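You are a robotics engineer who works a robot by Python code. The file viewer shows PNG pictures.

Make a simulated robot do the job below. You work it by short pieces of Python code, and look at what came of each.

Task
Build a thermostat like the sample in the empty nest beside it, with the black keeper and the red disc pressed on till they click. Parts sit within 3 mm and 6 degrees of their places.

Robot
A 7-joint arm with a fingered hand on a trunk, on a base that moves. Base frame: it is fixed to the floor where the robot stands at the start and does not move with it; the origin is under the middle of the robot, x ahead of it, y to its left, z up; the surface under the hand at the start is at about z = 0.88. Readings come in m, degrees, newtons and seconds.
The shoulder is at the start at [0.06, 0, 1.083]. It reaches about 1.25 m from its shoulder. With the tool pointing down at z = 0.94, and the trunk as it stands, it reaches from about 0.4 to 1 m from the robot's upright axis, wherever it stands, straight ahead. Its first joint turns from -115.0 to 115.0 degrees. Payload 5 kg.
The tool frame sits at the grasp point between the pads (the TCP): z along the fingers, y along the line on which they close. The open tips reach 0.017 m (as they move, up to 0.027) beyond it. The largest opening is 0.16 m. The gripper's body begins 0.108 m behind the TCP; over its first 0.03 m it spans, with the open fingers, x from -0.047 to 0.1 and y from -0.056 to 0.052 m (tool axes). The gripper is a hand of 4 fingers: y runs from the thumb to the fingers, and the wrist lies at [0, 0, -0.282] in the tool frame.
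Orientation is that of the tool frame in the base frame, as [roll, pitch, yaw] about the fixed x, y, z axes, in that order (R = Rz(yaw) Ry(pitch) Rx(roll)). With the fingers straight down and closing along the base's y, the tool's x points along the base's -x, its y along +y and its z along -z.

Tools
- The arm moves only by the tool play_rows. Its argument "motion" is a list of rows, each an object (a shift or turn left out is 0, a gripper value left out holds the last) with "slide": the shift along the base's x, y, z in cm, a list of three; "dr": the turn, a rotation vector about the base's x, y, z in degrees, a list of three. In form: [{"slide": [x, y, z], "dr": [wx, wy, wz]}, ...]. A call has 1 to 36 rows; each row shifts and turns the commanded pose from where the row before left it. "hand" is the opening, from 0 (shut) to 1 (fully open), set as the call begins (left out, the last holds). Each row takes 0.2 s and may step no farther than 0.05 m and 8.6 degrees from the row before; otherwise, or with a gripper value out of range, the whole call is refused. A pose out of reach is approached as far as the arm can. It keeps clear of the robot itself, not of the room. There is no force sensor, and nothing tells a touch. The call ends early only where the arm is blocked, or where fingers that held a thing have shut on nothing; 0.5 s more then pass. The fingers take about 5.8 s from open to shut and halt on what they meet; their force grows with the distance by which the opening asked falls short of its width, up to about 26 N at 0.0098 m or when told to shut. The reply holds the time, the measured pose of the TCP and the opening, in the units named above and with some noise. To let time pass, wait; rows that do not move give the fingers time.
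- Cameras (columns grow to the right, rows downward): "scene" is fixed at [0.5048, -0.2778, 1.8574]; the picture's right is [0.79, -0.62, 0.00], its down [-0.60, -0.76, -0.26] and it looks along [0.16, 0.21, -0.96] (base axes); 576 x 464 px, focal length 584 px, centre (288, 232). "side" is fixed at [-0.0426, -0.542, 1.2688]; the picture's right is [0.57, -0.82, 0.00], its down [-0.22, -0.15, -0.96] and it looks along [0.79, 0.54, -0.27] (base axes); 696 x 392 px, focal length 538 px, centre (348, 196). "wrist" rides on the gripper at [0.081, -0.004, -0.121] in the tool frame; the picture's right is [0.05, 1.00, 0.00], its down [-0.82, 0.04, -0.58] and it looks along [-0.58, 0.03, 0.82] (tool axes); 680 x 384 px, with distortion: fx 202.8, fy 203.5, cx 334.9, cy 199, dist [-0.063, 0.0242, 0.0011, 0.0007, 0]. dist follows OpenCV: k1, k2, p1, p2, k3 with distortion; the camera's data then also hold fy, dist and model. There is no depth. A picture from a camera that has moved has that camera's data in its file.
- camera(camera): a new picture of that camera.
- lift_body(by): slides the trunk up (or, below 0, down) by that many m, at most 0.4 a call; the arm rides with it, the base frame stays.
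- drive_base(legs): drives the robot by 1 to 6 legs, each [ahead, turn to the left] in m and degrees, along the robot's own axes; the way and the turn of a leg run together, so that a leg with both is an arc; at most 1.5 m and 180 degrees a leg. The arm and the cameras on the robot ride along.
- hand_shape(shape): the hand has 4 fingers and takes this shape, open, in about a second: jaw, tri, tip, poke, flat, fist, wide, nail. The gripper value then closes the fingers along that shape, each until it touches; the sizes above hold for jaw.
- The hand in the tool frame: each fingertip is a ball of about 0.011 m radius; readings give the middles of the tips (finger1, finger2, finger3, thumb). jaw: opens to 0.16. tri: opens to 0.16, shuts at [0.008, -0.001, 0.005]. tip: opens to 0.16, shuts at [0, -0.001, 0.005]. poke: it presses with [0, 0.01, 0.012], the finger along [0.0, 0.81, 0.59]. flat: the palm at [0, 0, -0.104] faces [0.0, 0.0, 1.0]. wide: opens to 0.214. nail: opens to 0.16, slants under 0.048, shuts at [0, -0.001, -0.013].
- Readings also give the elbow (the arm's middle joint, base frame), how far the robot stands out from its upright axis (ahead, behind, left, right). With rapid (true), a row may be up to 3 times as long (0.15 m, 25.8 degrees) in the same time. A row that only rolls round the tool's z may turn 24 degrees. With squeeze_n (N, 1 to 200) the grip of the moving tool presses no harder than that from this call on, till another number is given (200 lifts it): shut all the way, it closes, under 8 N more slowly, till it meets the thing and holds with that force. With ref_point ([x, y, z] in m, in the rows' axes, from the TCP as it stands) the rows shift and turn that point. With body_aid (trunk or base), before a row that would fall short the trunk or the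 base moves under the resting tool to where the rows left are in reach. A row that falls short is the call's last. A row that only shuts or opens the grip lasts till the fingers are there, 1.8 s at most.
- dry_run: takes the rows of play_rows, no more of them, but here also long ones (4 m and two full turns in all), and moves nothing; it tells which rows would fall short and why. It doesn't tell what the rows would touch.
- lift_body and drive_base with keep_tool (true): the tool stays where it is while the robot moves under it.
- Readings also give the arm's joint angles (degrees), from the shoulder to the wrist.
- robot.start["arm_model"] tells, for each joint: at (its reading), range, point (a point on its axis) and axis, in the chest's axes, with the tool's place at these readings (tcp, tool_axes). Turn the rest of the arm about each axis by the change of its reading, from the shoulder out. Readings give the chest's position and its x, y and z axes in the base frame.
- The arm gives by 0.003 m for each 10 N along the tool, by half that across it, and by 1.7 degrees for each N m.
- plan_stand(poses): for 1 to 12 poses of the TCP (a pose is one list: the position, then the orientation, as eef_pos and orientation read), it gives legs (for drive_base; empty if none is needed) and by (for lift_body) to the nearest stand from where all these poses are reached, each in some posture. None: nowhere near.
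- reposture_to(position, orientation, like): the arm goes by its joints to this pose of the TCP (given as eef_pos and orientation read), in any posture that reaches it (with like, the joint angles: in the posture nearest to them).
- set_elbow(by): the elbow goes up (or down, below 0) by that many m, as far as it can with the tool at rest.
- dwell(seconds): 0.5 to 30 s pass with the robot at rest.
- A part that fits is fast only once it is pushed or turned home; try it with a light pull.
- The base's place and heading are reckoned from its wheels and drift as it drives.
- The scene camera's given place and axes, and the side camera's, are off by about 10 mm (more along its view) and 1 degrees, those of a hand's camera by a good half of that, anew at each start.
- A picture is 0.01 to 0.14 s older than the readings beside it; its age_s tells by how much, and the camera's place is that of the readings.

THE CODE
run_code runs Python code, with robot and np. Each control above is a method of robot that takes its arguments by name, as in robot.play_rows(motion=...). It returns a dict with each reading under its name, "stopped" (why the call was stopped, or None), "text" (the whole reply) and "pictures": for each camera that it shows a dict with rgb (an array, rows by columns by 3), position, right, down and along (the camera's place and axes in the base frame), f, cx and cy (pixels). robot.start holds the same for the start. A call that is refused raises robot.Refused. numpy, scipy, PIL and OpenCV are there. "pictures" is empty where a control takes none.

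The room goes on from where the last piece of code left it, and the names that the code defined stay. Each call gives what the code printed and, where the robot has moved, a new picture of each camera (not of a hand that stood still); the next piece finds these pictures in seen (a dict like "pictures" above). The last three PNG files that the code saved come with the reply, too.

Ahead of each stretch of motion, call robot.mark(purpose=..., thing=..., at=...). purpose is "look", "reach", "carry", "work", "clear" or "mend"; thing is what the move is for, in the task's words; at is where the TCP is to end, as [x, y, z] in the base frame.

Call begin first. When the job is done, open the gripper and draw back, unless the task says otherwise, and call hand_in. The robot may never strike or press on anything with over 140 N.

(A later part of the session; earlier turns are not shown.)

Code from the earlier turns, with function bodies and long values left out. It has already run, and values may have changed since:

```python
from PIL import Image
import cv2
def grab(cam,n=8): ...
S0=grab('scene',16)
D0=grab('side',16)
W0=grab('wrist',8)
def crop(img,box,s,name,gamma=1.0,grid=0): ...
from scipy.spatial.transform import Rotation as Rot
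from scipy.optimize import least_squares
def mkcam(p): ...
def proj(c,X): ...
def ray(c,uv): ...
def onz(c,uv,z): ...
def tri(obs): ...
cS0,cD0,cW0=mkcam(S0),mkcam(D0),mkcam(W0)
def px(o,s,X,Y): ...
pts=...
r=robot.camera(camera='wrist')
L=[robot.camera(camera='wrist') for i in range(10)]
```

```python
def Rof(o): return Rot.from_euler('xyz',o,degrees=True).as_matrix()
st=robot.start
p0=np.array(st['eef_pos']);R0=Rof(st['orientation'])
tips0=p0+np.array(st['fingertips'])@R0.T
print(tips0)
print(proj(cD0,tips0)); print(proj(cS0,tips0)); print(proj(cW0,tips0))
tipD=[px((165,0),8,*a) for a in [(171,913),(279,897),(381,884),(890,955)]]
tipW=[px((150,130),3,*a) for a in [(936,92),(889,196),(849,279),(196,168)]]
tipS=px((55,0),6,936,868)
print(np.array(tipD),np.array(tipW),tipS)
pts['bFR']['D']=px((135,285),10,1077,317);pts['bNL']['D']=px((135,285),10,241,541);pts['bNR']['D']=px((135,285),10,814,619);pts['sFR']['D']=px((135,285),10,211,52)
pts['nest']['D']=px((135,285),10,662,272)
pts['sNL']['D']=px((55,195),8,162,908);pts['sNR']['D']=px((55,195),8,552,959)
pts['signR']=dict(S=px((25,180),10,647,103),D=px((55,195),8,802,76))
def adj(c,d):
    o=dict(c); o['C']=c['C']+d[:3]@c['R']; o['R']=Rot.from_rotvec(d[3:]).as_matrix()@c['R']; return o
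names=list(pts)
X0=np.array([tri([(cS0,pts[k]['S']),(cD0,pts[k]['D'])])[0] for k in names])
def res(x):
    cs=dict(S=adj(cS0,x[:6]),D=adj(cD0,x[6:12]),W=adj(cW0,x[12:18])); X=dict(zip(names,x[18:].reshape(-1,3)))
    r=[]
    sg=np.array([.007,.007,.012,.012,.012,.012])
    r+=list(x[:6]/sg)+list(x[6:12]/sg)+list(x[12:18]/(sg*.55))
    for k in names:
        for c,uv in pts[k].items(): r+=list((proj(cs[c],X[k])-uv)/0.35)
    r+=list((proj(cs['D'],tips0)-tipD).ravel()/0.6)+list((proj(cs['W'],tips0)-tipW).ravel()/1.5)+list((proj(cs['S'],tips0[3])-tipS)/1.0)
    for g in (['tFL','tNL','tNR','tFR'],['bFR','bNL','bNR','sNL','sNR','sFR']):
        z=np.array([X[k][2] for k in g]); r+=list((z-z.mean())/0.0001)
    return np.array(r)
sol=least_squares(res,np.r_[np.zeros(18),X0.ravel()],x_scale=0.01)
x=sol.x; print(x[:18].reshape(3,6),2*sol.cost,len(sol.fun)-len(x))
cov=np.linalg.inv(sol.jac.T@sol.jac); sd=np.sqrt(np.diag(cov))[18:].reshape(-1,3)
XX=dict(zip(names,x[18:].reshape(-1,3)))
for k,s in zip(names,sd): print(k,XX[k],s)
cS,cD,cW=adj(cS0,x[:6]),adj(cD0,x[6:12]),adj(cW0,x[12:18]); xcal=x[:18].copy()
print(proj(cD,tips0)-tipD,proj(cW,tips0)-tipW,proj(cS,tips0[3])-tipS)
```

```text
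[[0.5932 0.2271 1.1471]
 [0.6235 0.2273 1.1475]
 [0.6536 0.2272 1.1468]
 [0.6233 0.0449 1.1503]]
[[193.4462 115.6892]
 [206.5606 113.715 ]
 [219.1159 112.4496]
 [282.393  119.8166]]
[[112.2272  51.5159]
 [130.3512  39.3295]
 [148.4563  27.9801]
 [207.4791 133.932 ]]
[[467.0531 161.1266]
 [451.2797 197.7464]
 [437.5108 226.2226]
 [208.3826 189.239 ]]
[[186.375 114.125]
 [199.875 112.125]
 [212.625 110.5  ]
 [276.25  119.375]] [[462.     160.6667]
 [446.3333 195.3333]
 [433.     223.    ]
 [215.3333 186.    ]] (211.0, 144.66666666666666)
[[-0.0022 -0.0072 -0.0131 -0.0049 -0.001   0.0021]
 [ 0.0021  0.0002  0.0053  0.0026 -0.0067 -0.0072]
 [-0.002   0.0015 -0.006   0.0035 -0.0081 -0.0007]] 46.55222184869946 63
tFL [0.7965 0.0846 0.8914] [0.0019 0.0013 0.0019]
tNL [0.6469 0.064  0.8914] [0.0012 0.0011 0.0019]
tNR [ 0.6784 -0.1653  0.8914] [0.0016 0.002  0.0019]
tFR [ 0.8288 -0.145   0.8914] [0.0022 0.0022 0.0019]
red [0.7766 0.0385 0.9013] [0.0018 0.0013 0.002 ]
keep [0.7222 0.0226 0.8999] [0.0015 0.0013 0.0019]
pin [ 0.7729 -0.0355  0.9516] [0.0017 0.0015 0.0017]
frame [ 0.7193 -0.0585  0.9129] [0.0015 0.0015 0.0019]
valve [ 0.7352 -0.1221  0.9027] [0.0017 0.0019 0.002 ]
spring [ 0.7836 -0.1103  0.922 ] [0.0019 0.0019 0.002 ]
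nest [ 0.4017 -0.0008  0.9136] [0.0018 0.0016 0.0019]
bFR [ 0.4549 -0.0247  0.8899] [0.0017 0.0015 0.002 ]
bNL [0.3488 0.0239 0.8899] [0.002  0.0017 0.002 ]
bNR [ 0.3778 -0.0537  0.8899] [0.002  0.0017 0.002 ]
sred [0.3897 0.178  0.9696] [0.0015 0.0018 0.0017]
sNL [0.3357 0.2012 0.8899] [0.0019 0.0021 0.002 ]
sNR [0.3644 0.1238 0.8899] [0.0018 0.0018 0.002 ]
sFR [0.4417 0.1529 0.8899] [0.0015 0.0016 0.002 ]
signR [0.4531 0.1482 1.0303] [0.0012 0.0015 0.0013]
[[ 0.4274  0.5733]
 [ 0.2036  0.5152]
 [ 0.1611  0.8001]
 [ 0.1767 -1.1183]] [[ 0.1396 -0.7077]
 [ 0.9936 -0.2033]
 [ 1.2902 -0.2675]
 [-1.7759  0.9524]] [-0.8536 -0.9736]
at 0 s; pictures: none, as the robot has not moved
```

```python
zf=0.9165
for uv in [px((80,235),12,272,562),px((80,235),12,570,598)]: print('sample post base',onz(cD,uv,zf))
for uv in [px((305,210),11,503,420),px((305,210),11,752,457)]: print('tray post base',onz(cD,uv,0.9129))
print(onz(cS,px((255,140),9,377,587),0.9129),onz(cS,px((255,140),9,572,735),0.9129), onz(cS,px((25,180),10,550,492),zf))
def circ(c,r,n=48):
    t=np.linspace(0,2*np.pi,n+1); return np.array(c)+np.stack([r*np.cos(t),r*np.sin(t),0*t],1)
def overlay(img,cam,box,s,name,curves,gamma=0.8,stretch=None):
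    if stretch: img=(np.asarray(img,float)-stretch[0])*255/(stretch[1]-stretch[0])
    a=crop(img,box,s,name,gamma)
    for cv_ in curves:
        q=(proj(cam,np.atleast_2d(cv_))-box[:2])*s-0.5
        if len(q)==1: cv2.drawMarker(a,tuple(int(round(v)) for v in q[0]),(0,255,0),cv2.MARKER_CROSS,12,1)
        else: cv2.polylines(a,[np.round(q*16).astype(np.int32)],False,(0,255,255),1,cv2.LINE_AA,4)
    Image.fromarray(a).save(name); return a
overlay(S0['rgb'],cS,(285,190,332,236),22,'a.png',[],1,(100,200))
overlay(D0['rgb'],cD,(340,222,385,270),22,'b.png',[],1,(90,210))
overlay(D0['rgb'],cD,(88,255,140,305),22,'c.png',[],1,(60,220))
```

```text
sample post base [0.3809 0.197  0.9165]
sample post base [0.3954 0.1555 0.9165]
tray post base [ 0.7144 -0.0383  0.9129]
tray post base [ 0.7228 -0.0807  0.9129]
[ 0.7126 -0.0357  0.9129] [ 0.7235 -0.0818  0.9129] [0.3947 0.1566 0.9165]
at 0 s; pictures: a.png, b.png, c.png
```

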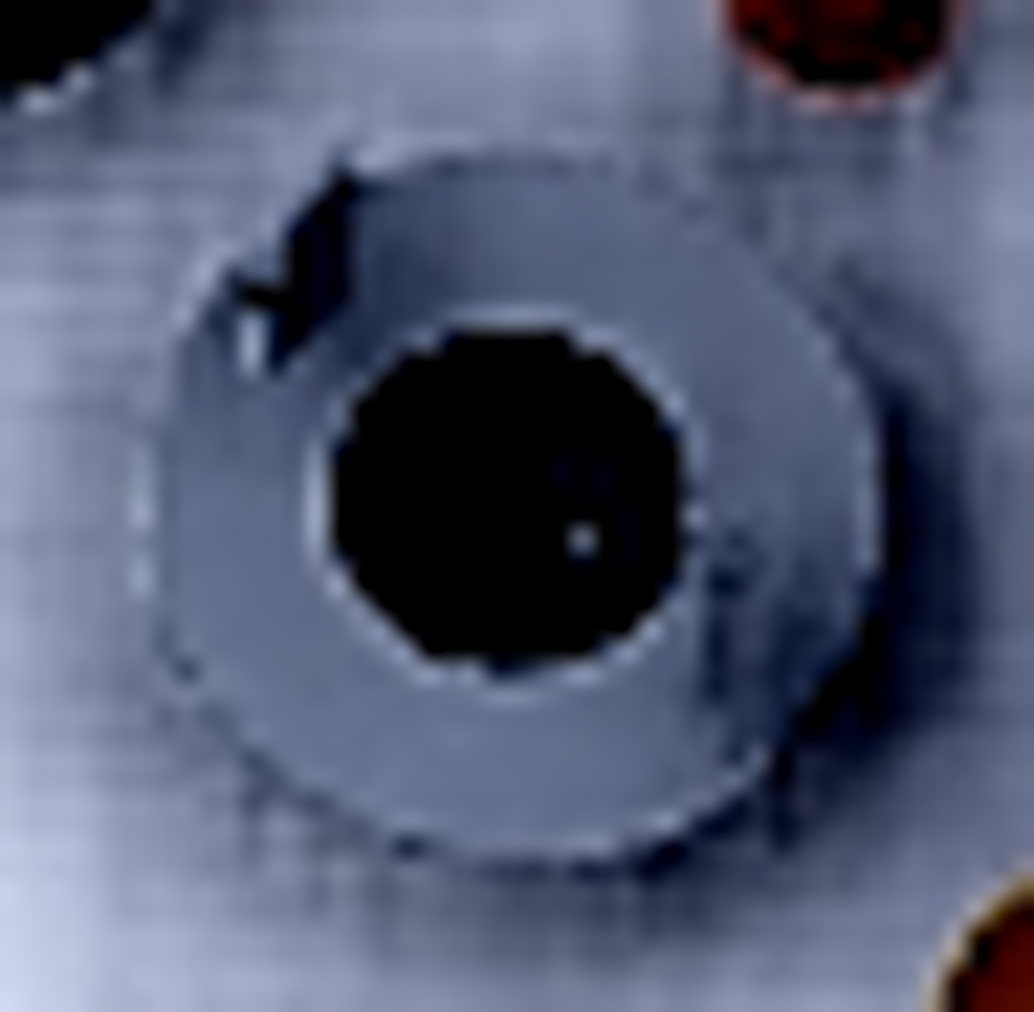

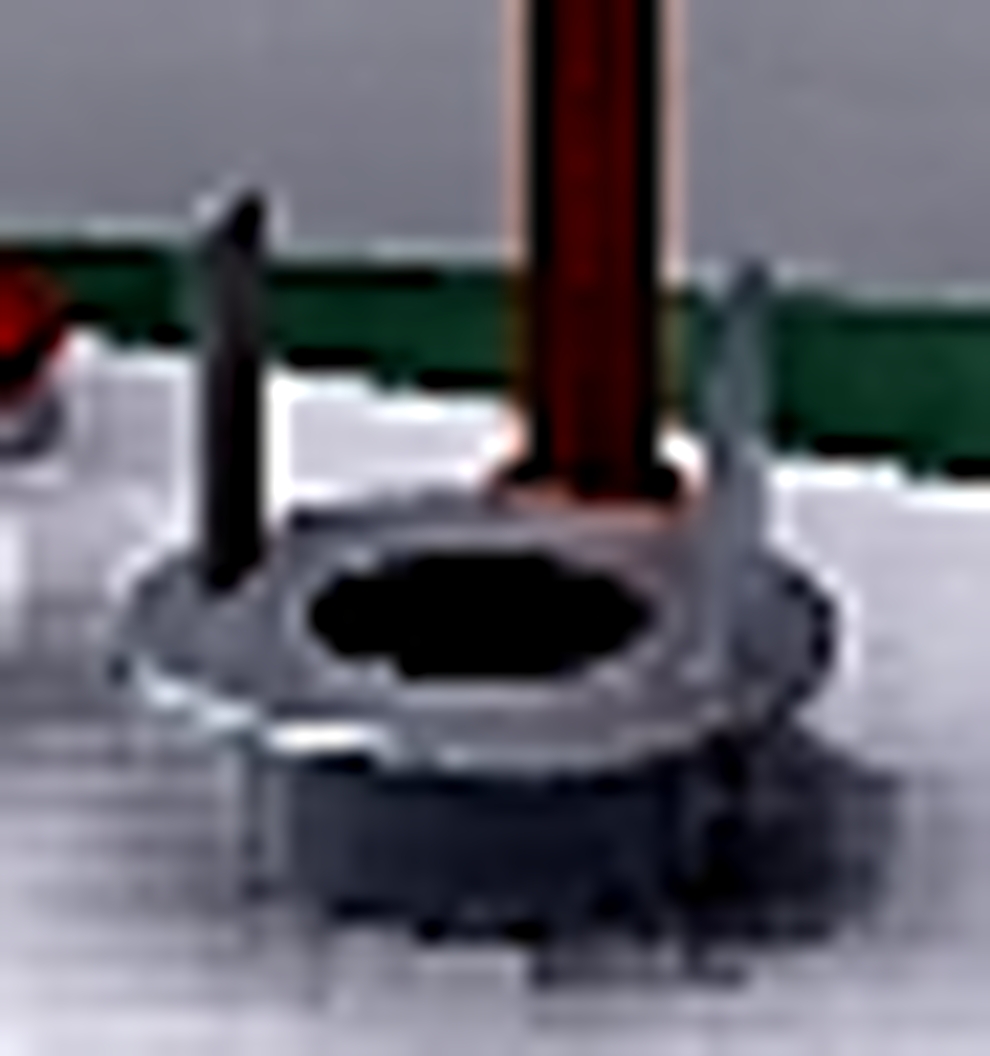

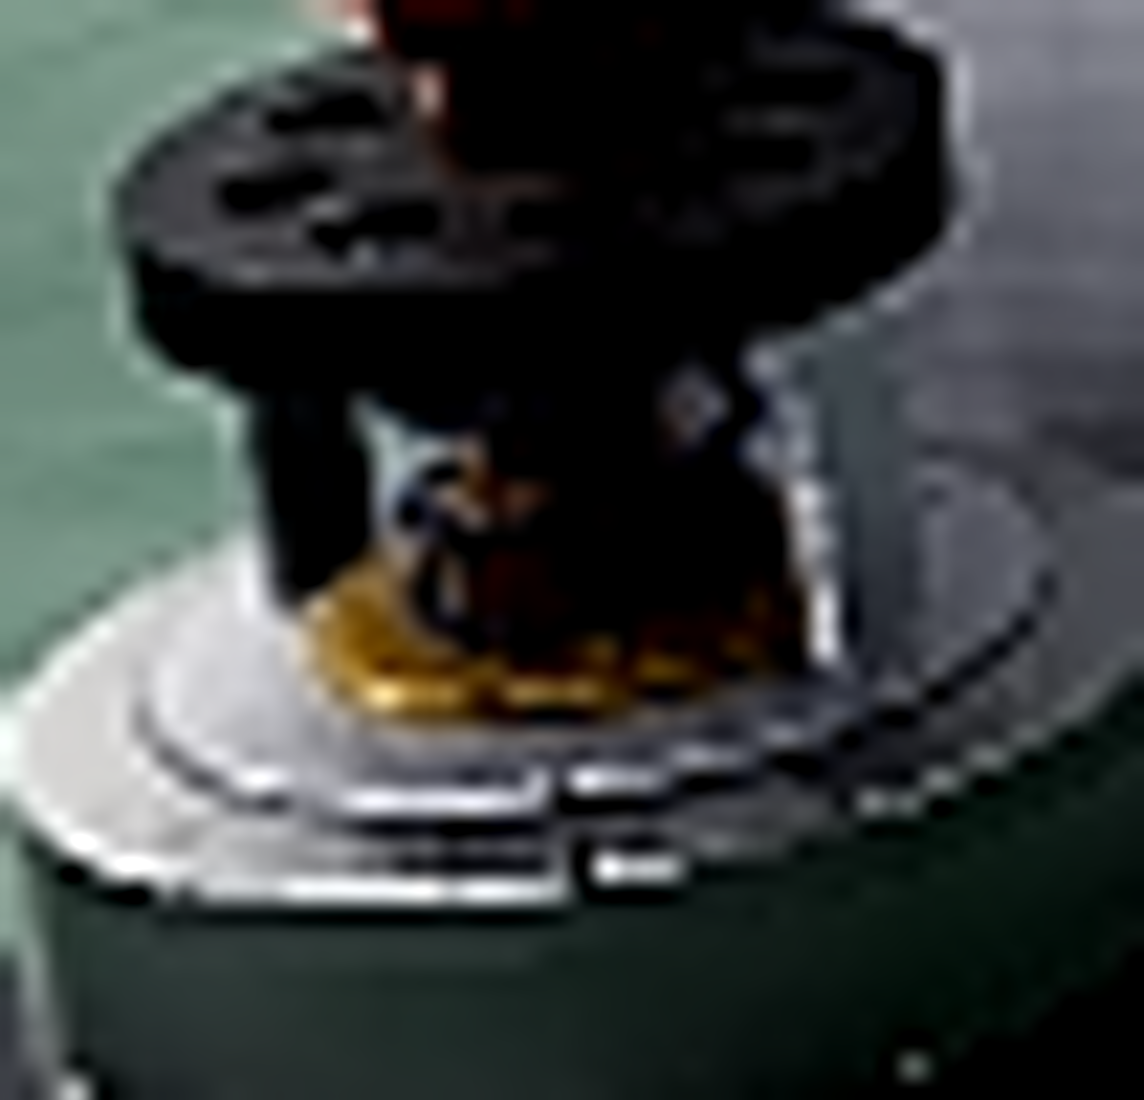

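```python
def dr(poses):
    rows=[];p=p0.copy();y=0
    for q,yy in poses:
        q=np.array(q); rows.append(dict(slide=list((q-p)*100),dr=[0,0,yy-y])); p=q;y=yy
    r=robot.dry_run(motion=rows); print(r['text']); return r
r=dr([((0.719,-0.058,1.0),10),((0.719,-0.058,0.93),10),((0.719,-0.058,1.0),10),((0.402,0,1.0),20),((0.402,0,0.93),20)])
print(r.keys())
for yy in (110,-70):
    r=dr([((0.78,-0.1,1.0),10),((0.78,-0.1,0.905),10),((0.719,-0.058,1.03),10),((0.402,0,1.03),yy),((0.402,0,0.93),yy),((0.38,0,0.93),yy),((0.36,0,0.93),yy),((0.34,0,0.93),yy)])
```

```text
every row is in reach
fingertips at the last pose, as now bent (base frame): [[0.343, 0.074, 0.923], [0.371, 0.085, 0.923], [0.399, 0.095, 0.923], [0.433, -0.086, 0.926]]
dict_keys(['stopped', 'text', 'every row is in reach', 'fingertips at the last pose, as now bent (base frame)', 'pictures'])
would fall short: row 4, 5, 6, 7, 8 (row 4: the arm would meet the robot's body; short by 0.091 m and 28.0 degrees; the last pose is in reach with the trunk moved by -0.1 m; with body_aid the robot looks for a place from which the rows are in reach)
fingertips at the last pose, as now bent (base frame): [[0.265, -0.059, 0.923], [0.255, -0.031, 0.923], [0.245, -0.003, 0.923], [0.426, 0.032, 0.926]]
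would fall short: row 6, 7, 8 (row 6: joint 4 at its end (1 is at the shoulder); short by 0.013 m and 0.0 degrees; the last pose is in reach with the trunk moved by -0.1 m; with body_aid the robot looks for a place from which the rows are in reach)
fingertips at the last pose, as now bent (base frame): [[0.414, 0.059, 0.923], [0.424, 0.031, 0.923], [0.435, 0.003, 0.923], [0.253, -0.031, 0.926]]
at 0 s; pictures: scene, wrist, side
```

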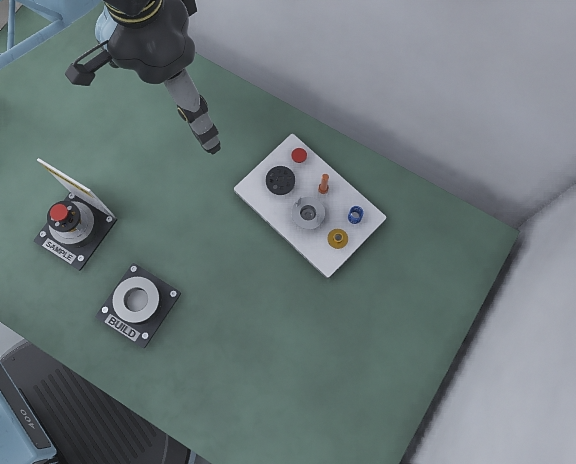

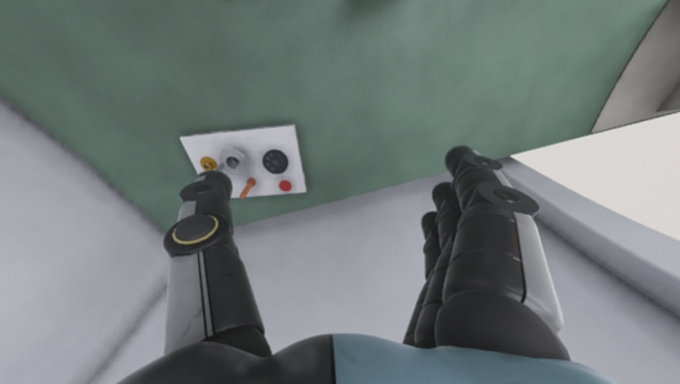

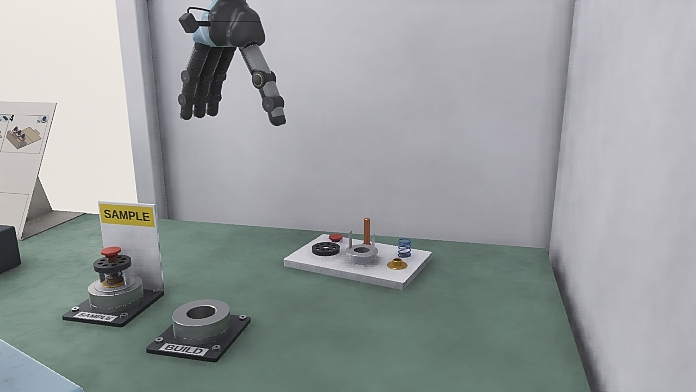

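```python
print('table edge',onz(cS,(0,322),0.88),onz(cS,(215,464),0.88))
LOG=[]
def show(r):
    LOG.append(r)
    print('t',r['time'],'stop',r['stopped'],'pos',r['eef_pos'],'ori',r['orientation'],'open',r['opening'],'tips',r['fingertips'],'cmd',np.round(CMD['p'],4),round(CMD['yaw'],1))
CMD=dict(p=p0.copy(),yaw=0.0)
def path_rows(wps,v=0.2,w=35,nmin=2):
    # wps: list of (pos,yaw); one smooth run through them with rounded corners
    Q=np.array([np.r_[CMD['p'],CMD['yaw']]]+[np.r_[p,y] for p,y in wps])
    T=np.r_[0,np.cumsum([max(np.linalg.norm(b[:3]-a[:3])/v,abs(b[3]-a[3])/w,1e-6) for a,b in zip(Q[:-1],Q[1:])])]
    n=max(nmin,int(np.ceil(T[-1]/0.2))+2)
    sp=np.minimum(1,np.minimum(np.arange(n)+1,n-np.arange(n))/3.0); s=np.r_[0,np.cumsum(sp)]/sp.sum()*T[-1]
    Pp=np.stack([np.interp(s,T,Q[:,i]) for i in range(4)],1)
    if len(wps)>1: Pp[1:-1]=0.25*Pp[:-2]+0.5*Pp[1:-1]+0.25*Pp[2:]
    d=np.diff(Pp,axis=0)
    return [dict(slide=[float(a) for a in e[:3]*100],dr=[0,0,float(e[3])]) for e in d],Q[-1]
def go(wps,op=None,v=0.2,w=35,nmin=2,extra=0,**kw):
    rows,q=path_rows(wps,v,w,nmin); rows+= [dict(slide=[0,0,0])]*extra
    if op is not None: kw['hand']=float(op/0.16)
    r=robot.play_rows(motion=rows,**kw); CMD['p']=q[:3].copy();CMD['yaw']=float(q[3]); show(r); return r
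robot.mark(purpose='reach',thing='grey frame of the thermostat',at=[0.719,-0.058,0.937])
r=robot.lift_body(by=-0.08); CMD['p'][2]-=0.08; show(r)
r=robot.hand_shape(shape='tip'); show(r); print(r['text'])
W1=grab('wrist',4); r1=r; print(W1['position'],W1['along'])
```

```text
table edge [0.196  0.1182 0.88  ] [ 0.3499 -0.2867  0.88  ]
t 1.2 stop the arm was blocked (the scanner: something stands in the trunk's way); the commanded pose is now the measured one pos [0.6241, 0.1378, 1.144] ori [180.0, 0.0, 180.0] open 0.1601 tips [[0.0303, 0.0897, 0.007], [0.0, 0.0899, 0.0066], [-0.0301, 0.0898, 0.0073], [0.0002, -0.0925, 0.0038]] cmd [0.6235 0.1374 1.0741] 0.0
t 2.1 stop None pos [0.6242, 0.1378, 1.1437] ori [180.0, 0.0, 180.0] open 0.1601 tips [[0.0293, 0.1205, -0.0118], [0.0, 0.0899, 0.0066], [-0.03, 0.1208, -0.0117], [0.0017, -0.0931, 0.0045]] cmd [0.6235 0.1374 1.0741] 0.0
time: 2.1
eef_pos: [0.6242, 0.1378, 1.1437]
orientation: [180.0, 0.0, 180.0]
opening: 0.1601
shape: tip
fingertips: [[0.0293, 0.1205, -0.0118], [0.0, 0.0899, 0.0066], [-0.03, 0.1208, -0.0117], [0.0017, -0.0931, 0.0045]]
joint angles: [9.4, 11.8, 26.8, 100.9, -5.6, 68.7, -71.0]
elbow: [0.2015, -0.0023, 1.5543]
trunk travel left (down, up): [-0.427, 0.563]
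robot x, y, heading: [-0.0015, -0.0006, -0.1]
stands out: [0.681, 0.31, 0.35, 0.35]
chest position: [0.0009, 0.0004, 1.0718]
chest axes: [[1.0, 0.0, -0.0001], [0.0, 1.0, -0.0001], [0.0001, 0.0001, 1.0]]
[0.5404 0.1328 1.2637] [ 0.5753  0.0318 -0.8173]
at 2 s; pictures: scene, wrist, side
```

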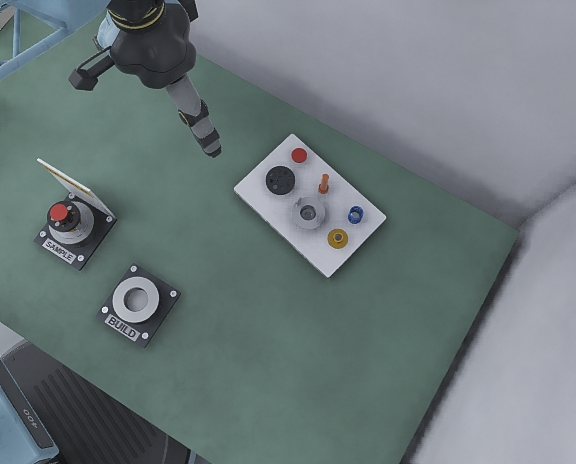

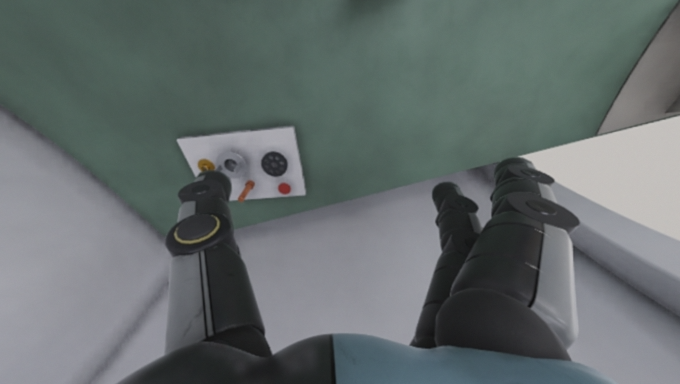

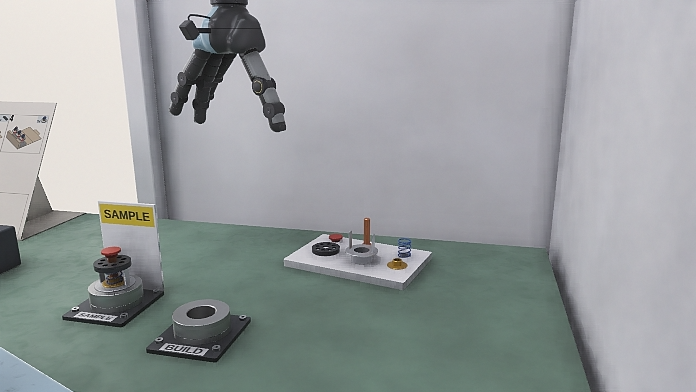

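```python
CMD['p']=np.array([0.62415,0.1378,1.14385])
VIEWS={}
def snap(name,r,n=4,fixed=True):
    v=dict(p=np.array(r['eef_pos']),o=np.array(r['orientation']),tips=np.array(r['fingertips']),cmd=(CMD['p'].copy(),CMD['yaw']),W=grab('wrist',n),r=r)
    if fixed: v['S']=grab('scene',n); v['D']=grab('side',n)
    VIEWS[name]=v; return v
VIEWS['v0']=dict(p=p0,o=np.array(st['orientation']),tips=np.array(st['fingertips']),cmd=(p0,0),W=W0,S=S0,D=D0,r=st)
snap('v1',r1)
r=go([((0.7193,-0.0585,1.01),10)],op=0.064,v=0.13)
v=snap('v2',r)
crop(v['W']['rgb'],(200,60,460,260),4,'a.png')
```

```text
t 5.0 stop None pos [0.7161, -0.0602, 1.0078] ori [-179.9, 0.0, -169.9] open 0.0643 tips [[0.0302, 0.1235, -0.0134], [0.0004, 0.0419, 0.0063], [-0.0302, 0.1235, -0.0144], [0.0001, -0.0448, 0.0051]] cmd [ 0.7193 -0.0585  1.01  ] 10.0
at 5 s; pictures: scene, wrist, side, a.png
```

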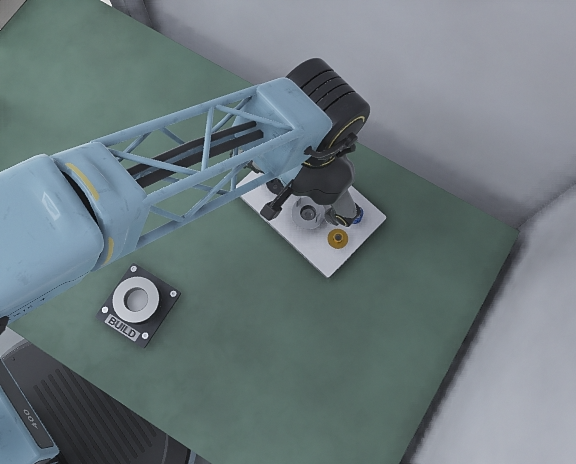

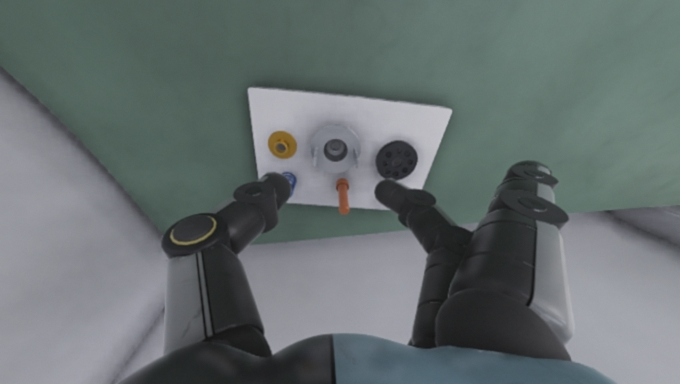

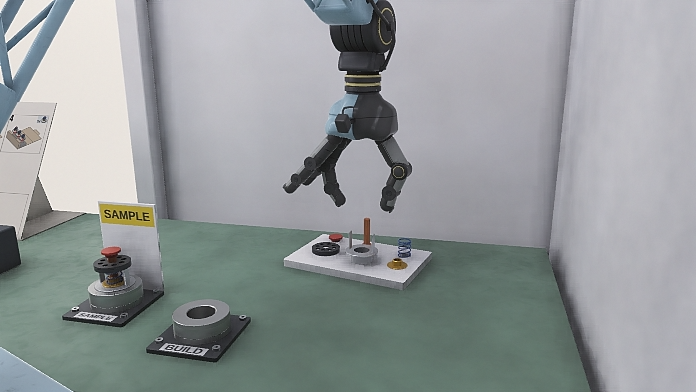

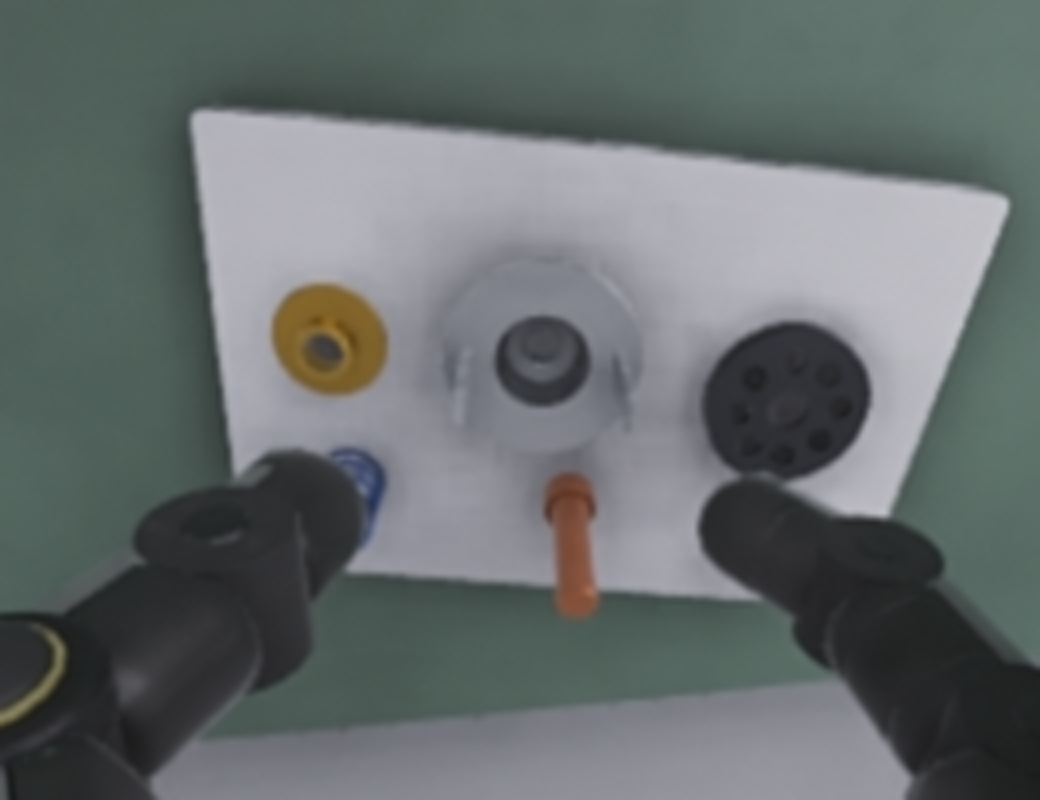

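```python
print(r['text'])
AM=st['arm_model']
def fk(r):
    q=np.array(r['joint angles'])-np.array(AM['at'])
    Rr=np.eye(3);t=np.zeros(3)
    for a,pt,ax in zip(q,AM['point'],AM['axis']):
        ax=np.array(ax)/np.linalg.norm(ax); Rj=Rot.from_rotvec(np.radians(a)*ax).as_matrix(); tj=np.array(pt)-Rj@pt
        t=Rr@tj+t; Rr=Rr@Rj
    Rc=np.array(r['chest axes']).T
    return np.array(r['chest position'])+Rc@(Rr@AM['tcp']+t), Rc@Rr@np.array(AM['tool_axes']).T
for k,v in VIEWS.items():
    pf,Rf=fk(v['r']); R=Rof(v['o'])
    print(k,v['p'],pf,Rot.from_matrix(Rf).as_euler('xyz',degrees=True),'mount',R.T@(v['W']['position']-v['p']),R.T@v['W']['along'],R.T@v['W']['right'])
print(r['pictures']['wrist']['position'],seen['wrist']['position'],grab('wrist',1)['position'])
crop(v['D']['rgb'],(275,80,425,280),5,'a.png',0.7)
```

```text
time: 5.0
eef_pos: [0.7161, -0.0602, 1.0078]
orientation: [-179.9, 0.0, -169.9]
opening: 0.0643
shape: tip
fingertips: [[0.0302, 0.1235, -0.0134], [0.0004, 0.0419, 0.0063], [-0.0302, 0.1235, -0.0144], [0.0001, -0.0448, 0.0051]]
joint angles: [21.5, 26.3, 21.4, 98.3, -11.0, 57.4, -96.3]
elbow: [0.3048, -0.0808, 1.5013]
joints allow a turn about the tool's z of: [290.0, -40.0]
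trunk travel left (down, up): [-0.427, 0.563]
robot x, y, heading: [-0.0015, -0.0006, -0.1]
stands out: [0.77, 0.31, 0.35, 0.35]
chest position: [0.0009, 0.0003, 1.0718]
chest axes: [[1.0, 0.0, -0.0001], [0.0, 1.0, 0.0], [0.0001, 0.0, 1.0]]
v0 [0.6235 0.1374 1.1541] [0.6232 0.1372 1.1533] [-179.9863   -0.0609  179.9889] mount [ 0.0826 -0.0038 -0.1191] [-0.5751  0.0293  0.8176] [0.0511 0.9986 0.0001]
v1 [0.6242 0.1378 1.1437] [0.6235 0.1376 1.1429] [179.9458  -0.0946 179.9546] mount [ 0.0838 -0.005  -0.12  ] [-0.5753  0.0318  0.8173] [ 0.0532  0.9986 -0.0015]
v2 [ 0.7161 -0.0602  1.0078] [ 0.7173 -0.0598  1.0077] [ 179.9511    0.0798 -169.8781] mount [ 0.0817 -0.0039 -0.119 ] [-0.5765  0.0301  0.8165] [ 0.0494  0.9987 -0.0018]
Traceback (most recent call last):
  File "code11", line 15, in <module>
    print(r['pictures']['wrist']['position'],seen['wrist']['position'],grab('wrist',1)['position'])
          ~~~~~~~~~~~~~^^^^^^^^^
KeyError: 'wrist'
at 5 s; pictures: none, as the robot has not moved
```

```python
v=VIEWS['v2']
crop(v['D']['rgb'],(275,80,425,280),5,'a.png',0.7)
crop(v['W']['rgb'],(255,110,425,225),7,'b.png',0.7)
Rm=np.array([Rof(u['o']).T@mkcam(u['W'])['R'].T for u in VIEWS.values()]).mean(0); U,_,Vt=np.linalg.svd(Rm); Rm=(U@Vt).T
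Cm=np.mean([Rof(u['o']).T@(u['W']['position']-u['p']) for u in VIEWS.values()],0)
cM0=dict(cW0); cM0['C']=Cm; cM0['R']=Rm
def wcam(cM,p,R):
    o=dict(cM); o['C']=p+R@cM['C']; o['R']=cM['R']@R.T; return o
cM=dict(cW); cM['C']=R0.T@(cW['C']-p0); cM['R']=cW['R']@R0
c=wcam(cM,v['p'],Rof(v['o']))
tr=np.array([XX[k] for k in ['tFL','tNL','tNR','tFR','tFL']])
overlay(v['W']['rgb'],c,(235,75,465,230),5,'c.png',[tr,circ(XX['frame'],.0135),circ(XX['keep'],.025),circ(XX['pin'],.0055),circ(XX['valve'],.008)]+list(v['p']+v['tips']@Rof(v['o']).T));
```

```text
at 5 s; pictures: a.png, b.png, c.png
```

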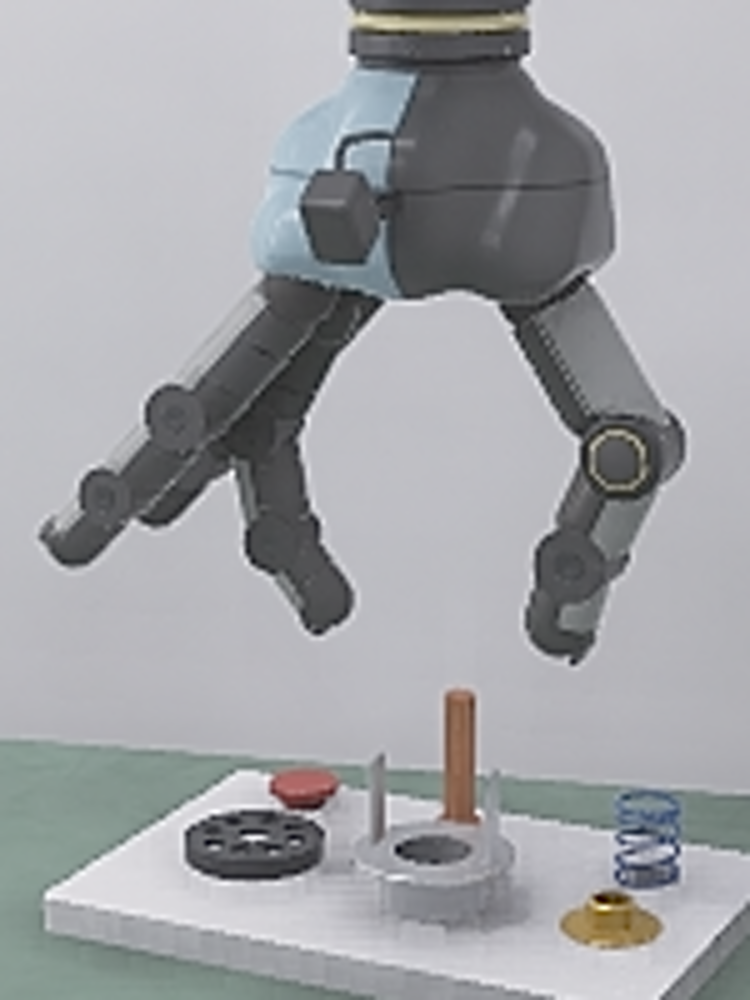

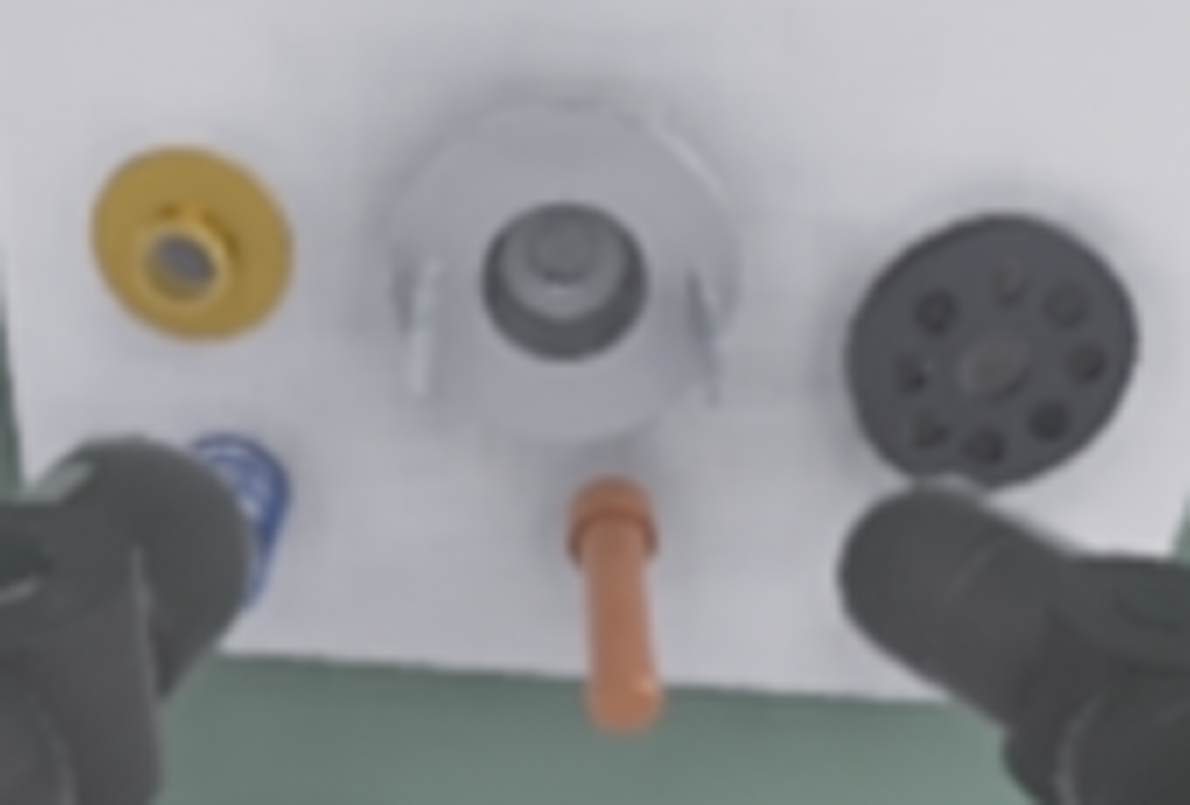

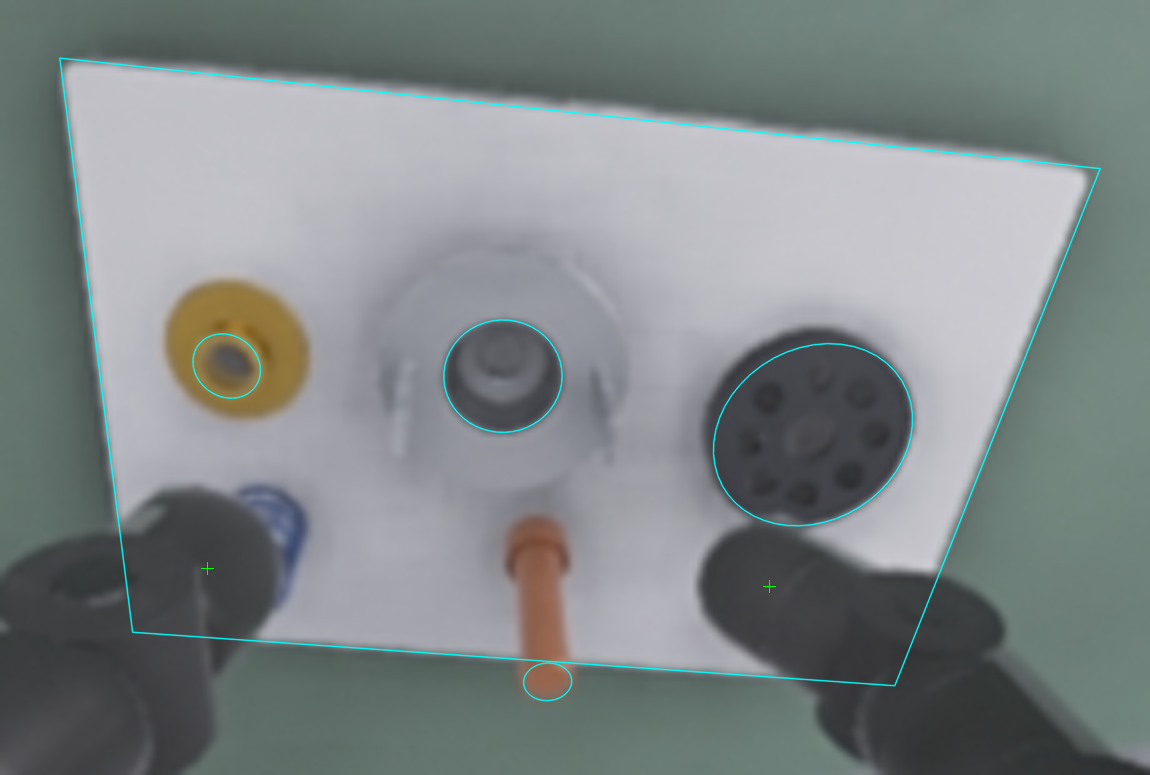

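```python
from scipy.ndimage import map_coordinates, gaussian_filter1d
PAR={};PRI={}
def addp(k,v,s,mean=None):
    v=np.atleast_1d(np.array(v,float)); PAR[k]=v.copy(); PRI[k]=(v.copy() if mean is None else np.array(mean,float),np.ones_like(v)*s)
sg=np.array([.007,.007,.012,.012,.012,.012])
addp('S',xcal[:6],sg,np.zeros(6));addp('D',xcal[6:12],sg,np.zeros(6));addp('W',xcal[12:],sg*.55,np.zeros(6))
def addview(n): addp('pose_'+n,np.zeros(6),np.array([.0005]*3+[.001]*3))
for n in VIEWS: addview(n)
def tool(P,n):
    v=VIEWS[n];d=P['pose_'+n]
    if 'R' not in v: v['R']=Rof(v['o'])
    return v['p']+d[:3],Rot.from_rotvec(d[3:]).as_matrix()@v['R']
def camof(P,n,c):
    if c=='S': return adj(cS0,P['S'])
    if c=='D': return adj(cD0,P['D'])
    return wcam(adj(cM0,P['W']),*tool(P,n))
CH=dict(light=(1/3,1/3,1/3),dark=(-1/3,-1/3,-1/3),red=(1,-1,0),brass=(1,0,-1),blue=(-1,0,1),nb=(0,0,-1),ng=(0,-.5,-.5))
OBS={}
def c_circle(fn):  # fn(P)->(x,y,z,r)
    def f(P,t,cam):
        x,y,z,r=fn(P); return np.stack([x+r*np.cos(t),y+r*np.sin(t),z+0*t],1),np.array([x,y,z])
    return f
def c_sphere(fn):
    def f(P,t,cam):
        c,r=fn(P); d=c-cam['C'];L=np.linalg.norm(d);d=d/L; a=cam['R'][0]-d*(d@cam['R'][0]);a/=np.linalg.norm(a);b=np.cross(d,a)
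        rr=r/np.sqrt(1-(r/L)**2); return c+rr*(np.outer(np.cos(t),a)+np.outer(np.sin(t),b)),c
    return f
def c_line(fn):
    def f(P,t,cam):
        a,b,ins=fn(P,cam); return a+np.outer(t,b-a),ins
    return f
def arc(n,c,curve,a0,a1,step=8):
    # angles counted from the direction towards the camera
    cam=camof(PAR,n,c); _,ce=curve(PAR,np.zeros(1),cam); az=np.arctan2(*(cam['C']-ce)[[1,0]])
    return az+np.radians(np.arange(a0,a1+.1,step))
def edge(key,n,c,curve,t,ch,rng=2.0,sig=0.4,thr=4):
    OBS[key]=dict(kind='e',n=n,c=c,curve=curve,t0=np.array(t,float),ch=ch,rng=rng,sig=sig,thr=thr); detect(key)
def detect(key,rng=None):
    o=OBS[key];cam=camof(PAR,o['n'],o['c']);t=o['t0'];rng=rng or o['rng']
    X,ins=o['curve'](PAR,t,cam);X2,_=o['curve'](PAR,t+1e-3,cam);q=proj(cam,X);T=proj(cam,X2)-q;T/=np.linalg.norm(T,axis=1)[:,None]
    N=np.stack([T[:,1],-T[:,0]],1);N*=np.sign(((q-proj(cam,ins))*N).sum(1))[:,None]
    im=VIEWS[o['n']][o['c']]['rgb']@np.array(CH[o['ch']],np.float32)
    s=np.arange(-rng-2,rng+2.01,0.1);g=q[:,None]+s[None,:,None]*N[:,None]
    pr=map_coordinates(im,[g[...,1]-.5,g[...,0]-.5],order=3,mode='nearest');d=-gaussian_filter1d(pr,5,axis=1,order=1)*10
    d=d[:,20:-20];s=s[20:-20];i=d.argmax(1);ok=(i>0)&(i<len(s)-1)&(d.max(1)>o['thr'])
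    o['t']=t[ok];o['uv']=(q+s[i][:,None]*N)[ok];o['N']=N[ok]
def point(key,n,c,fn,uv,sig=0.35): OBS[key]=dict(kind='p',n=n,c=c,fn=fn,uv=np.array(uv),sig=sig)
class Rec(dict):
    def __getitem__(s,k): s.used.add(k); return dict.__getitem__(s,k)
def ores(P,o):
    if o['kind']=='f': return np.atleast_1d(o['fn'](P))
    cam=camof(P,o['n'],o['c'])
    if o['kind']=='p': return ((proj(cam,o['fn'](P))-o['uv'])/o['sig']).ravel()
    if len(o['t'])==0: return np.zeros(0)
    return ((proj(cam,o['curve'](P,o['t'],cam)[0])-o['uv'])*o['N']).sum(1)/o['sig']
SD={}
def solve(free=None,keys=None,it=5,redetect=True):
    global COV,IDX
    free=list(free or PAR);keys=list(keys or OBS);idx={};m=0
    for k in free: idx[k]=np.arange(m,m+len(PAR[k]));m+=len(PAR[k])
    for itn in range(it):
        H=np.zeros((m,m));g=np.zeros(m)
        for k in free:
            mu,s=PRI[k];H[idx[k],idx[k]]+=1/s**2;g[idx[k]]+=(PAR[k]-mu)/s**2
        for key in keys:
            o=OBS[key];Pr=Rec(PAR);Pr.used=set();r0=ores(Pr,o);us=[k for k in Pr.used if k in idx]
            if not us or len(r0)==0: continue
            if redetect and o['kind']=='e' and itn in(2,3):
                detect(key);r0=ores(PAR,o)
                if len(r0)==0: continue
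            J=[];I=[]
            for k in us:
                for j in range(len(PAR[k])):
                    PAR[k][j]+=1e-6;J.append((ores(PAR,o)-r0)/1e-6);PAR[k][j]-=1e-6;I.append(idx[k][j])
            J=np.array(J).T
            w=1/(1+(r0/(1.0 if o['kind']=='e' else 3))**2)
            if o['kind']=='e': w*=min(1,16/len(r0))
            H[np.ix_(I,I)]+=J.T@(J*w[:,None]);g[I]+=J.T@(w*r0)
        dx=-np.linalg.solve(H,g)
        for k in free: PAR[k]+=dx[idx[k]]
    COV=np.linalg.inv(H);IDX=idx
    for k in free: SD[k]=np.sqrt(np.diag(COV))[idx[k]]
def rep(ks):
    for k in ks: print(k,np.round(PAR[k]*1000,2),'+-',np.round(SD.get(k,0)*1000,2))
def draw(n,c,box,s,name,gamma=0.8,curves=()):
    cam=camof(PAR,n,c);a=overlay(VIEWS[n][c]['rgb'],cam,box,s,name,curves,gamma)
    for o in OBS.values():
        if o.get('n')!=n or o.get('c')!=c: continue
        if o['kind']=='e':
            if len(o['t'])==0: continue
            q=proj(cam,o['curve'](PAR,o['t'],cam)[0])
        else: q=np.atleast_2d(proj(cam,o['fn'](PAR)))
        for u in np.atleast_2d(o['uv']): cv2.circle(a,tuple(int(z) for z in (u-box[:2])*s),2,(255,0,255),-1)
        for u in q: cv2.circle(a,tuple(int(z) for z in (u-box[:2])*s),1,(0,255,0),-1)
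    Image.fromarray(a).save(name); return a
# model
addp('tray',[0.7377,-0.0404,0.8916,np.radians(7.8),0.0755,0.1157],[.01,.01,.005,.05,.01,.01])
for k in ['frame','keep','pin','valve','red','spring']: addp(k,XX[k][:2],.01)
addp('frame_d',[.0213,.0135,.0285],.003) # h, hole r, flange r
addp('keep_d',[.008,.0248],.002); addp('pin_d',[.061,.0055,.0085,.008],.002); addp('valve_d',[.0015,.0172,.0113,.006],[.0005,.002,.002,.002]); addp('red_d',[.0095,.0133,.0075],[.002,.002,.001])
addp('nest',list(XX['nest'])+[.038,.0195],.005); addp('tipr',[.0105,.012],.001)
def tcorner(P,i,j):
    x,y,z,a,hx,hy=P['tray']; return np.array([x+i*hx*np.cos(a)-j*hy*np.sin(a),y+i*hx*np.sin(a)+j*hy*np.cos(a),z])
TE=dict(F=((1,-1),(1,1)),N=((-1,-1),(-1,1)),L=((-1,1),(1,1)),R=((-1,-1),(1,-1)))
def trayedge(n,c,e,t0=.06,t1=.94):
    a,b=TE[e]; edge(f'{n}{c}tray{e}',n,c,c_line(lambda P,cam:(tcorner(P,*a),tcorner(P,*b),P['tray'][:3])),np.linspace(t0,t1,16),'light',sig=0.6)
def ontray(k,zi,ri): return c_circle(lambda P:(*P[k],P['tray'][2]+(P[k+'_d'][zi] if zi is not None else 0.0003),P[k+'_d'][ri]))
CV=dict(fhole=(ontray('frame',0,1),'dark',-180,179),keepT=(ontray('keep',0,1),'dark',100,260),keepB=(ontray('keep',None,1),'dark',-75,75),
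 valveF=(ontray('valve',0,1),'brass',-180,179),redT=(ontray('red',0,1),'red',95,265),redB=(ontray('red',2,1),'red',-80,80),pinT=(ontray('pin',0,1),'brass',90,270),pinB=(ontray('pin',None,2),'brass',-80,80))
def cadd(n,c,k,a0=None,a1=None,**kw):
    cu,ch,b0,b1=CV[k]; edge(f'{n}{c}{k}{a0 if a0 is not None else ""}',n,c,cu,arc(n,c,cu,b0 if a0 is None else a0,b1 if a1 is None else a1,10),kw.pop('ch',ch),**kw)
def cylside(fn,sgn): # fn(P)->(a,b,r)
    def f(P,cam):
        a,b,r=fn(P); u=np.cross(b-a,a-cam['C']);u*=sgn*r/np.linalg.norm(u); return a+u,b+u,(a+b)/2
    return c_line(f)
pinax=lambda P:(np.r_[P['pin'],P['tray'][2]+.015],np.r_[P['pin'],P['tray'][2]+.057],P['pin_d'][1])
def sides(n,c,name,fn,ch='brass',t0=0,t1=1,**kw):
    for sgn in(1,-1): edge(f'{n}{c}{name}{sgn}',n,c,cylside(fn,sgn),np.linspace(t0,t1,10),ch,**kw)
def tipobs(n,c,i,a0,a1,**kw):
    def fn(P):
        p,R=tool(P,n); return p+R@VIEWS[n]['tips'][i],P['tipr'][int(i==3)]
    edge(f'{n}{c}tip{i}',n,c,c_sphere(fn),np.radians(np.arange(a0,a1+1,15)),'dark',sig=kw.pop('sig',1.0),**kw)
for e in 'FLR': trayedge('v0','S',e)
trayedge('v0','S','N')
for e in 'FL': trayedge('v0','D',e)
for n in('v0','v1'):
    trayedge(n,'W','L');trayedge(n,'W','F',.4,.94);trayedge(n,'W','R',.06,.45)
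    for k in ['fhole','keepT','keepB','redT','redB','pinT','pinB']: cadd(n,'W',k)
    cadd(n,'W','valveF',-100,100)
trayedge('v2','W','N');trayedge('v2','W','L',.06,.65);trayedge('v2','W','R',.06,.65);trayedge('v2','W','F',.2,.8)
for n,c in(('v2','W'),('v0','S')):
    for k in CV: cadd(n,c,k)
for k in ['fhole','keepT','keepB','redT','pinT']: cadd('v0','D',k)
cadd('v0','D','valveF',-120,120)
for n,c in(('v2','W'),('v0','D')): sides(n,c,'pinS',pinax)
CV['nestO']=(c_circle(lambda P:P['nest'][:4]),'light',-180,179);CV['nestI']=(c_circle(lambda P:P['nest'][[0,1,2,4]]),'dark',-180,179)
cadd('v0','S','nestO');cadd('v0','S','nestI');cadd('v0','D','nestI');cadd('v0','D','nestO',100,260)
addp('zs',[.89],.005)
for k in ['bFR','bNL','bNR','sNL','sNR','sFR']:
    addp(k,XX[k][:2],.01)
    for c in 'SD': point('v0'+c+k,'v0',c,lambda P,k=k:np.r_[P[k],P['zs']],pts[k][c])
addp('bFL',onz(cS,px((90,255),10,437,138),.89)[:2],.01);point('v0SbFL','v0','S',lambda P:np.r_[P['bFL'],P['zs']],px((90,255),10,437,138))
for k in ['sred','signR']:
    addp(k,XX[k],.01)
    for c in 'SD': point('v0'+c+k,'v0',c,lambda P,k=k:P[k],pts[k][c])
for i in range(3): tipobs('v0','D',i,0,120)
tipobs('v0','D',3,90,180);tipobs('v1','D',3,90,180);tipobs('v1','D',1,0,120);tipobs('v2','D',3,105,190);tipobs('v2','D',1,-30,60)
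tipobs('v0','W',0,150,270);tipobs('v0','W',1,165,270);tipobs('v0','W',2,180,270);tipobs('v0','W',3,-75,15);tipobs('v1','W',1,165,270);tipobs('v1','W',3,-75,15)
tipobs('v2','W',1,120,240);tipobs('v2','W',3,-80,30)
import time;t=time.time();solve(it=7);print(time.time()-t);rep(PAR)
draw('v2','W',(235,75,465,230),5,'a.png');draw('v0','S',(225,125,395,285),6,'b.png');draw('v0','D',(275,205,440,295),7,'c.png');
```

```text
1.2497167587280273
S [ -0.26  -0.18  -6.38 -11.66   1.91  -2.41] +- [3.02 3.45 2.25 3.45 2.96 2.42]
D [-0.33  2.33  9.16  0.58 -8.67 -7.52] +- [2.62 2.13 2.28 2.21 2.61 1.44]
W [-1.58  1.51 -8.03 -0.06 -7.28 -7.42] +- [0.52 0.46 0.54 2.23 1.73 1.93]
pose_v0 [ 0.26  0.24  0.04  0.27 -0.5   0.16] +- [0.38 0.38 0.38 0.86 0.9  0.89]
pose_v1 [-0.34 -0.34 -0.03 -0.18  0.56 -0.28] +- [0.38 0.38 0.39 0.86 0.9  0.89]
pose_v2 [0.06 0.07 0.01 0.3  0.02 0.16] +- [0.42 0.45 0.41 0.91 0.96 0.9 ]
tray [736.09 -40.61 891.78 130.88  75.71 115.75] +- [0.69 0.61 0.8  2.72 0.23 0.29]
frame [718.24 -58.17] +- [0.66 0.59]
keep [720.98  22.56] +- [0.63 0.54]
pin [770.9  -36.25] +- [0.7  0.56]
valve [ 733.39 -121.91] +- [0.74 0.69]
red [775.69  38.49] +- [0.72 0.55]
spring [ 783.57 -110.29] +- [10. 10.]
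frame_d [20.8  13.68 28.5 ] +- [0.29 0.09 3.  ]
keep_d [ 8.7  25.71] +- [0.31 0.11]
pin_d [60.23  5.47  7.82  8.  ] +- [0.29 0.09 0.16 2.  ]
valve_d [ 1.25 17.48 11.3   6.  ] +- [0.28 0.1  2.   2.  ]
red_d [ 9.9  13.15  7.87] +- [0.35 0.16 0.58]
nest [402.98   0.18 913.39  37.96  19.8 ] +- [0.79 1.06 0.94 0.19 0.17]
tipr [10.16 12.04] +- [0.31 0.37]
zs [889.56] +- [0.99]
bFR [455.66 -23.64] +- [0.87 1.05]
bNL [350.24  25.07] +- [0.96 1.25]
bNR [378.88 -52.29] +- [0.96 1.17]
sNL [337.68 202.  ] +- [1.04 1.46]
sNR [366.07 124.69] +- [0.96 1.31]
sFR [443.13 153.58] +- [0.91 1.2 ]
bFL [427.11  53.12] +- [0.94 1.19]
sred [391.19 178.22 969.1 ] +- [0.93 1.4  1.06]
signR [ 454.    147.77 1029.7 ] +- [0.87 1.27 0.95]
at 5 s; pictures: a.png, b.png, c.png
```

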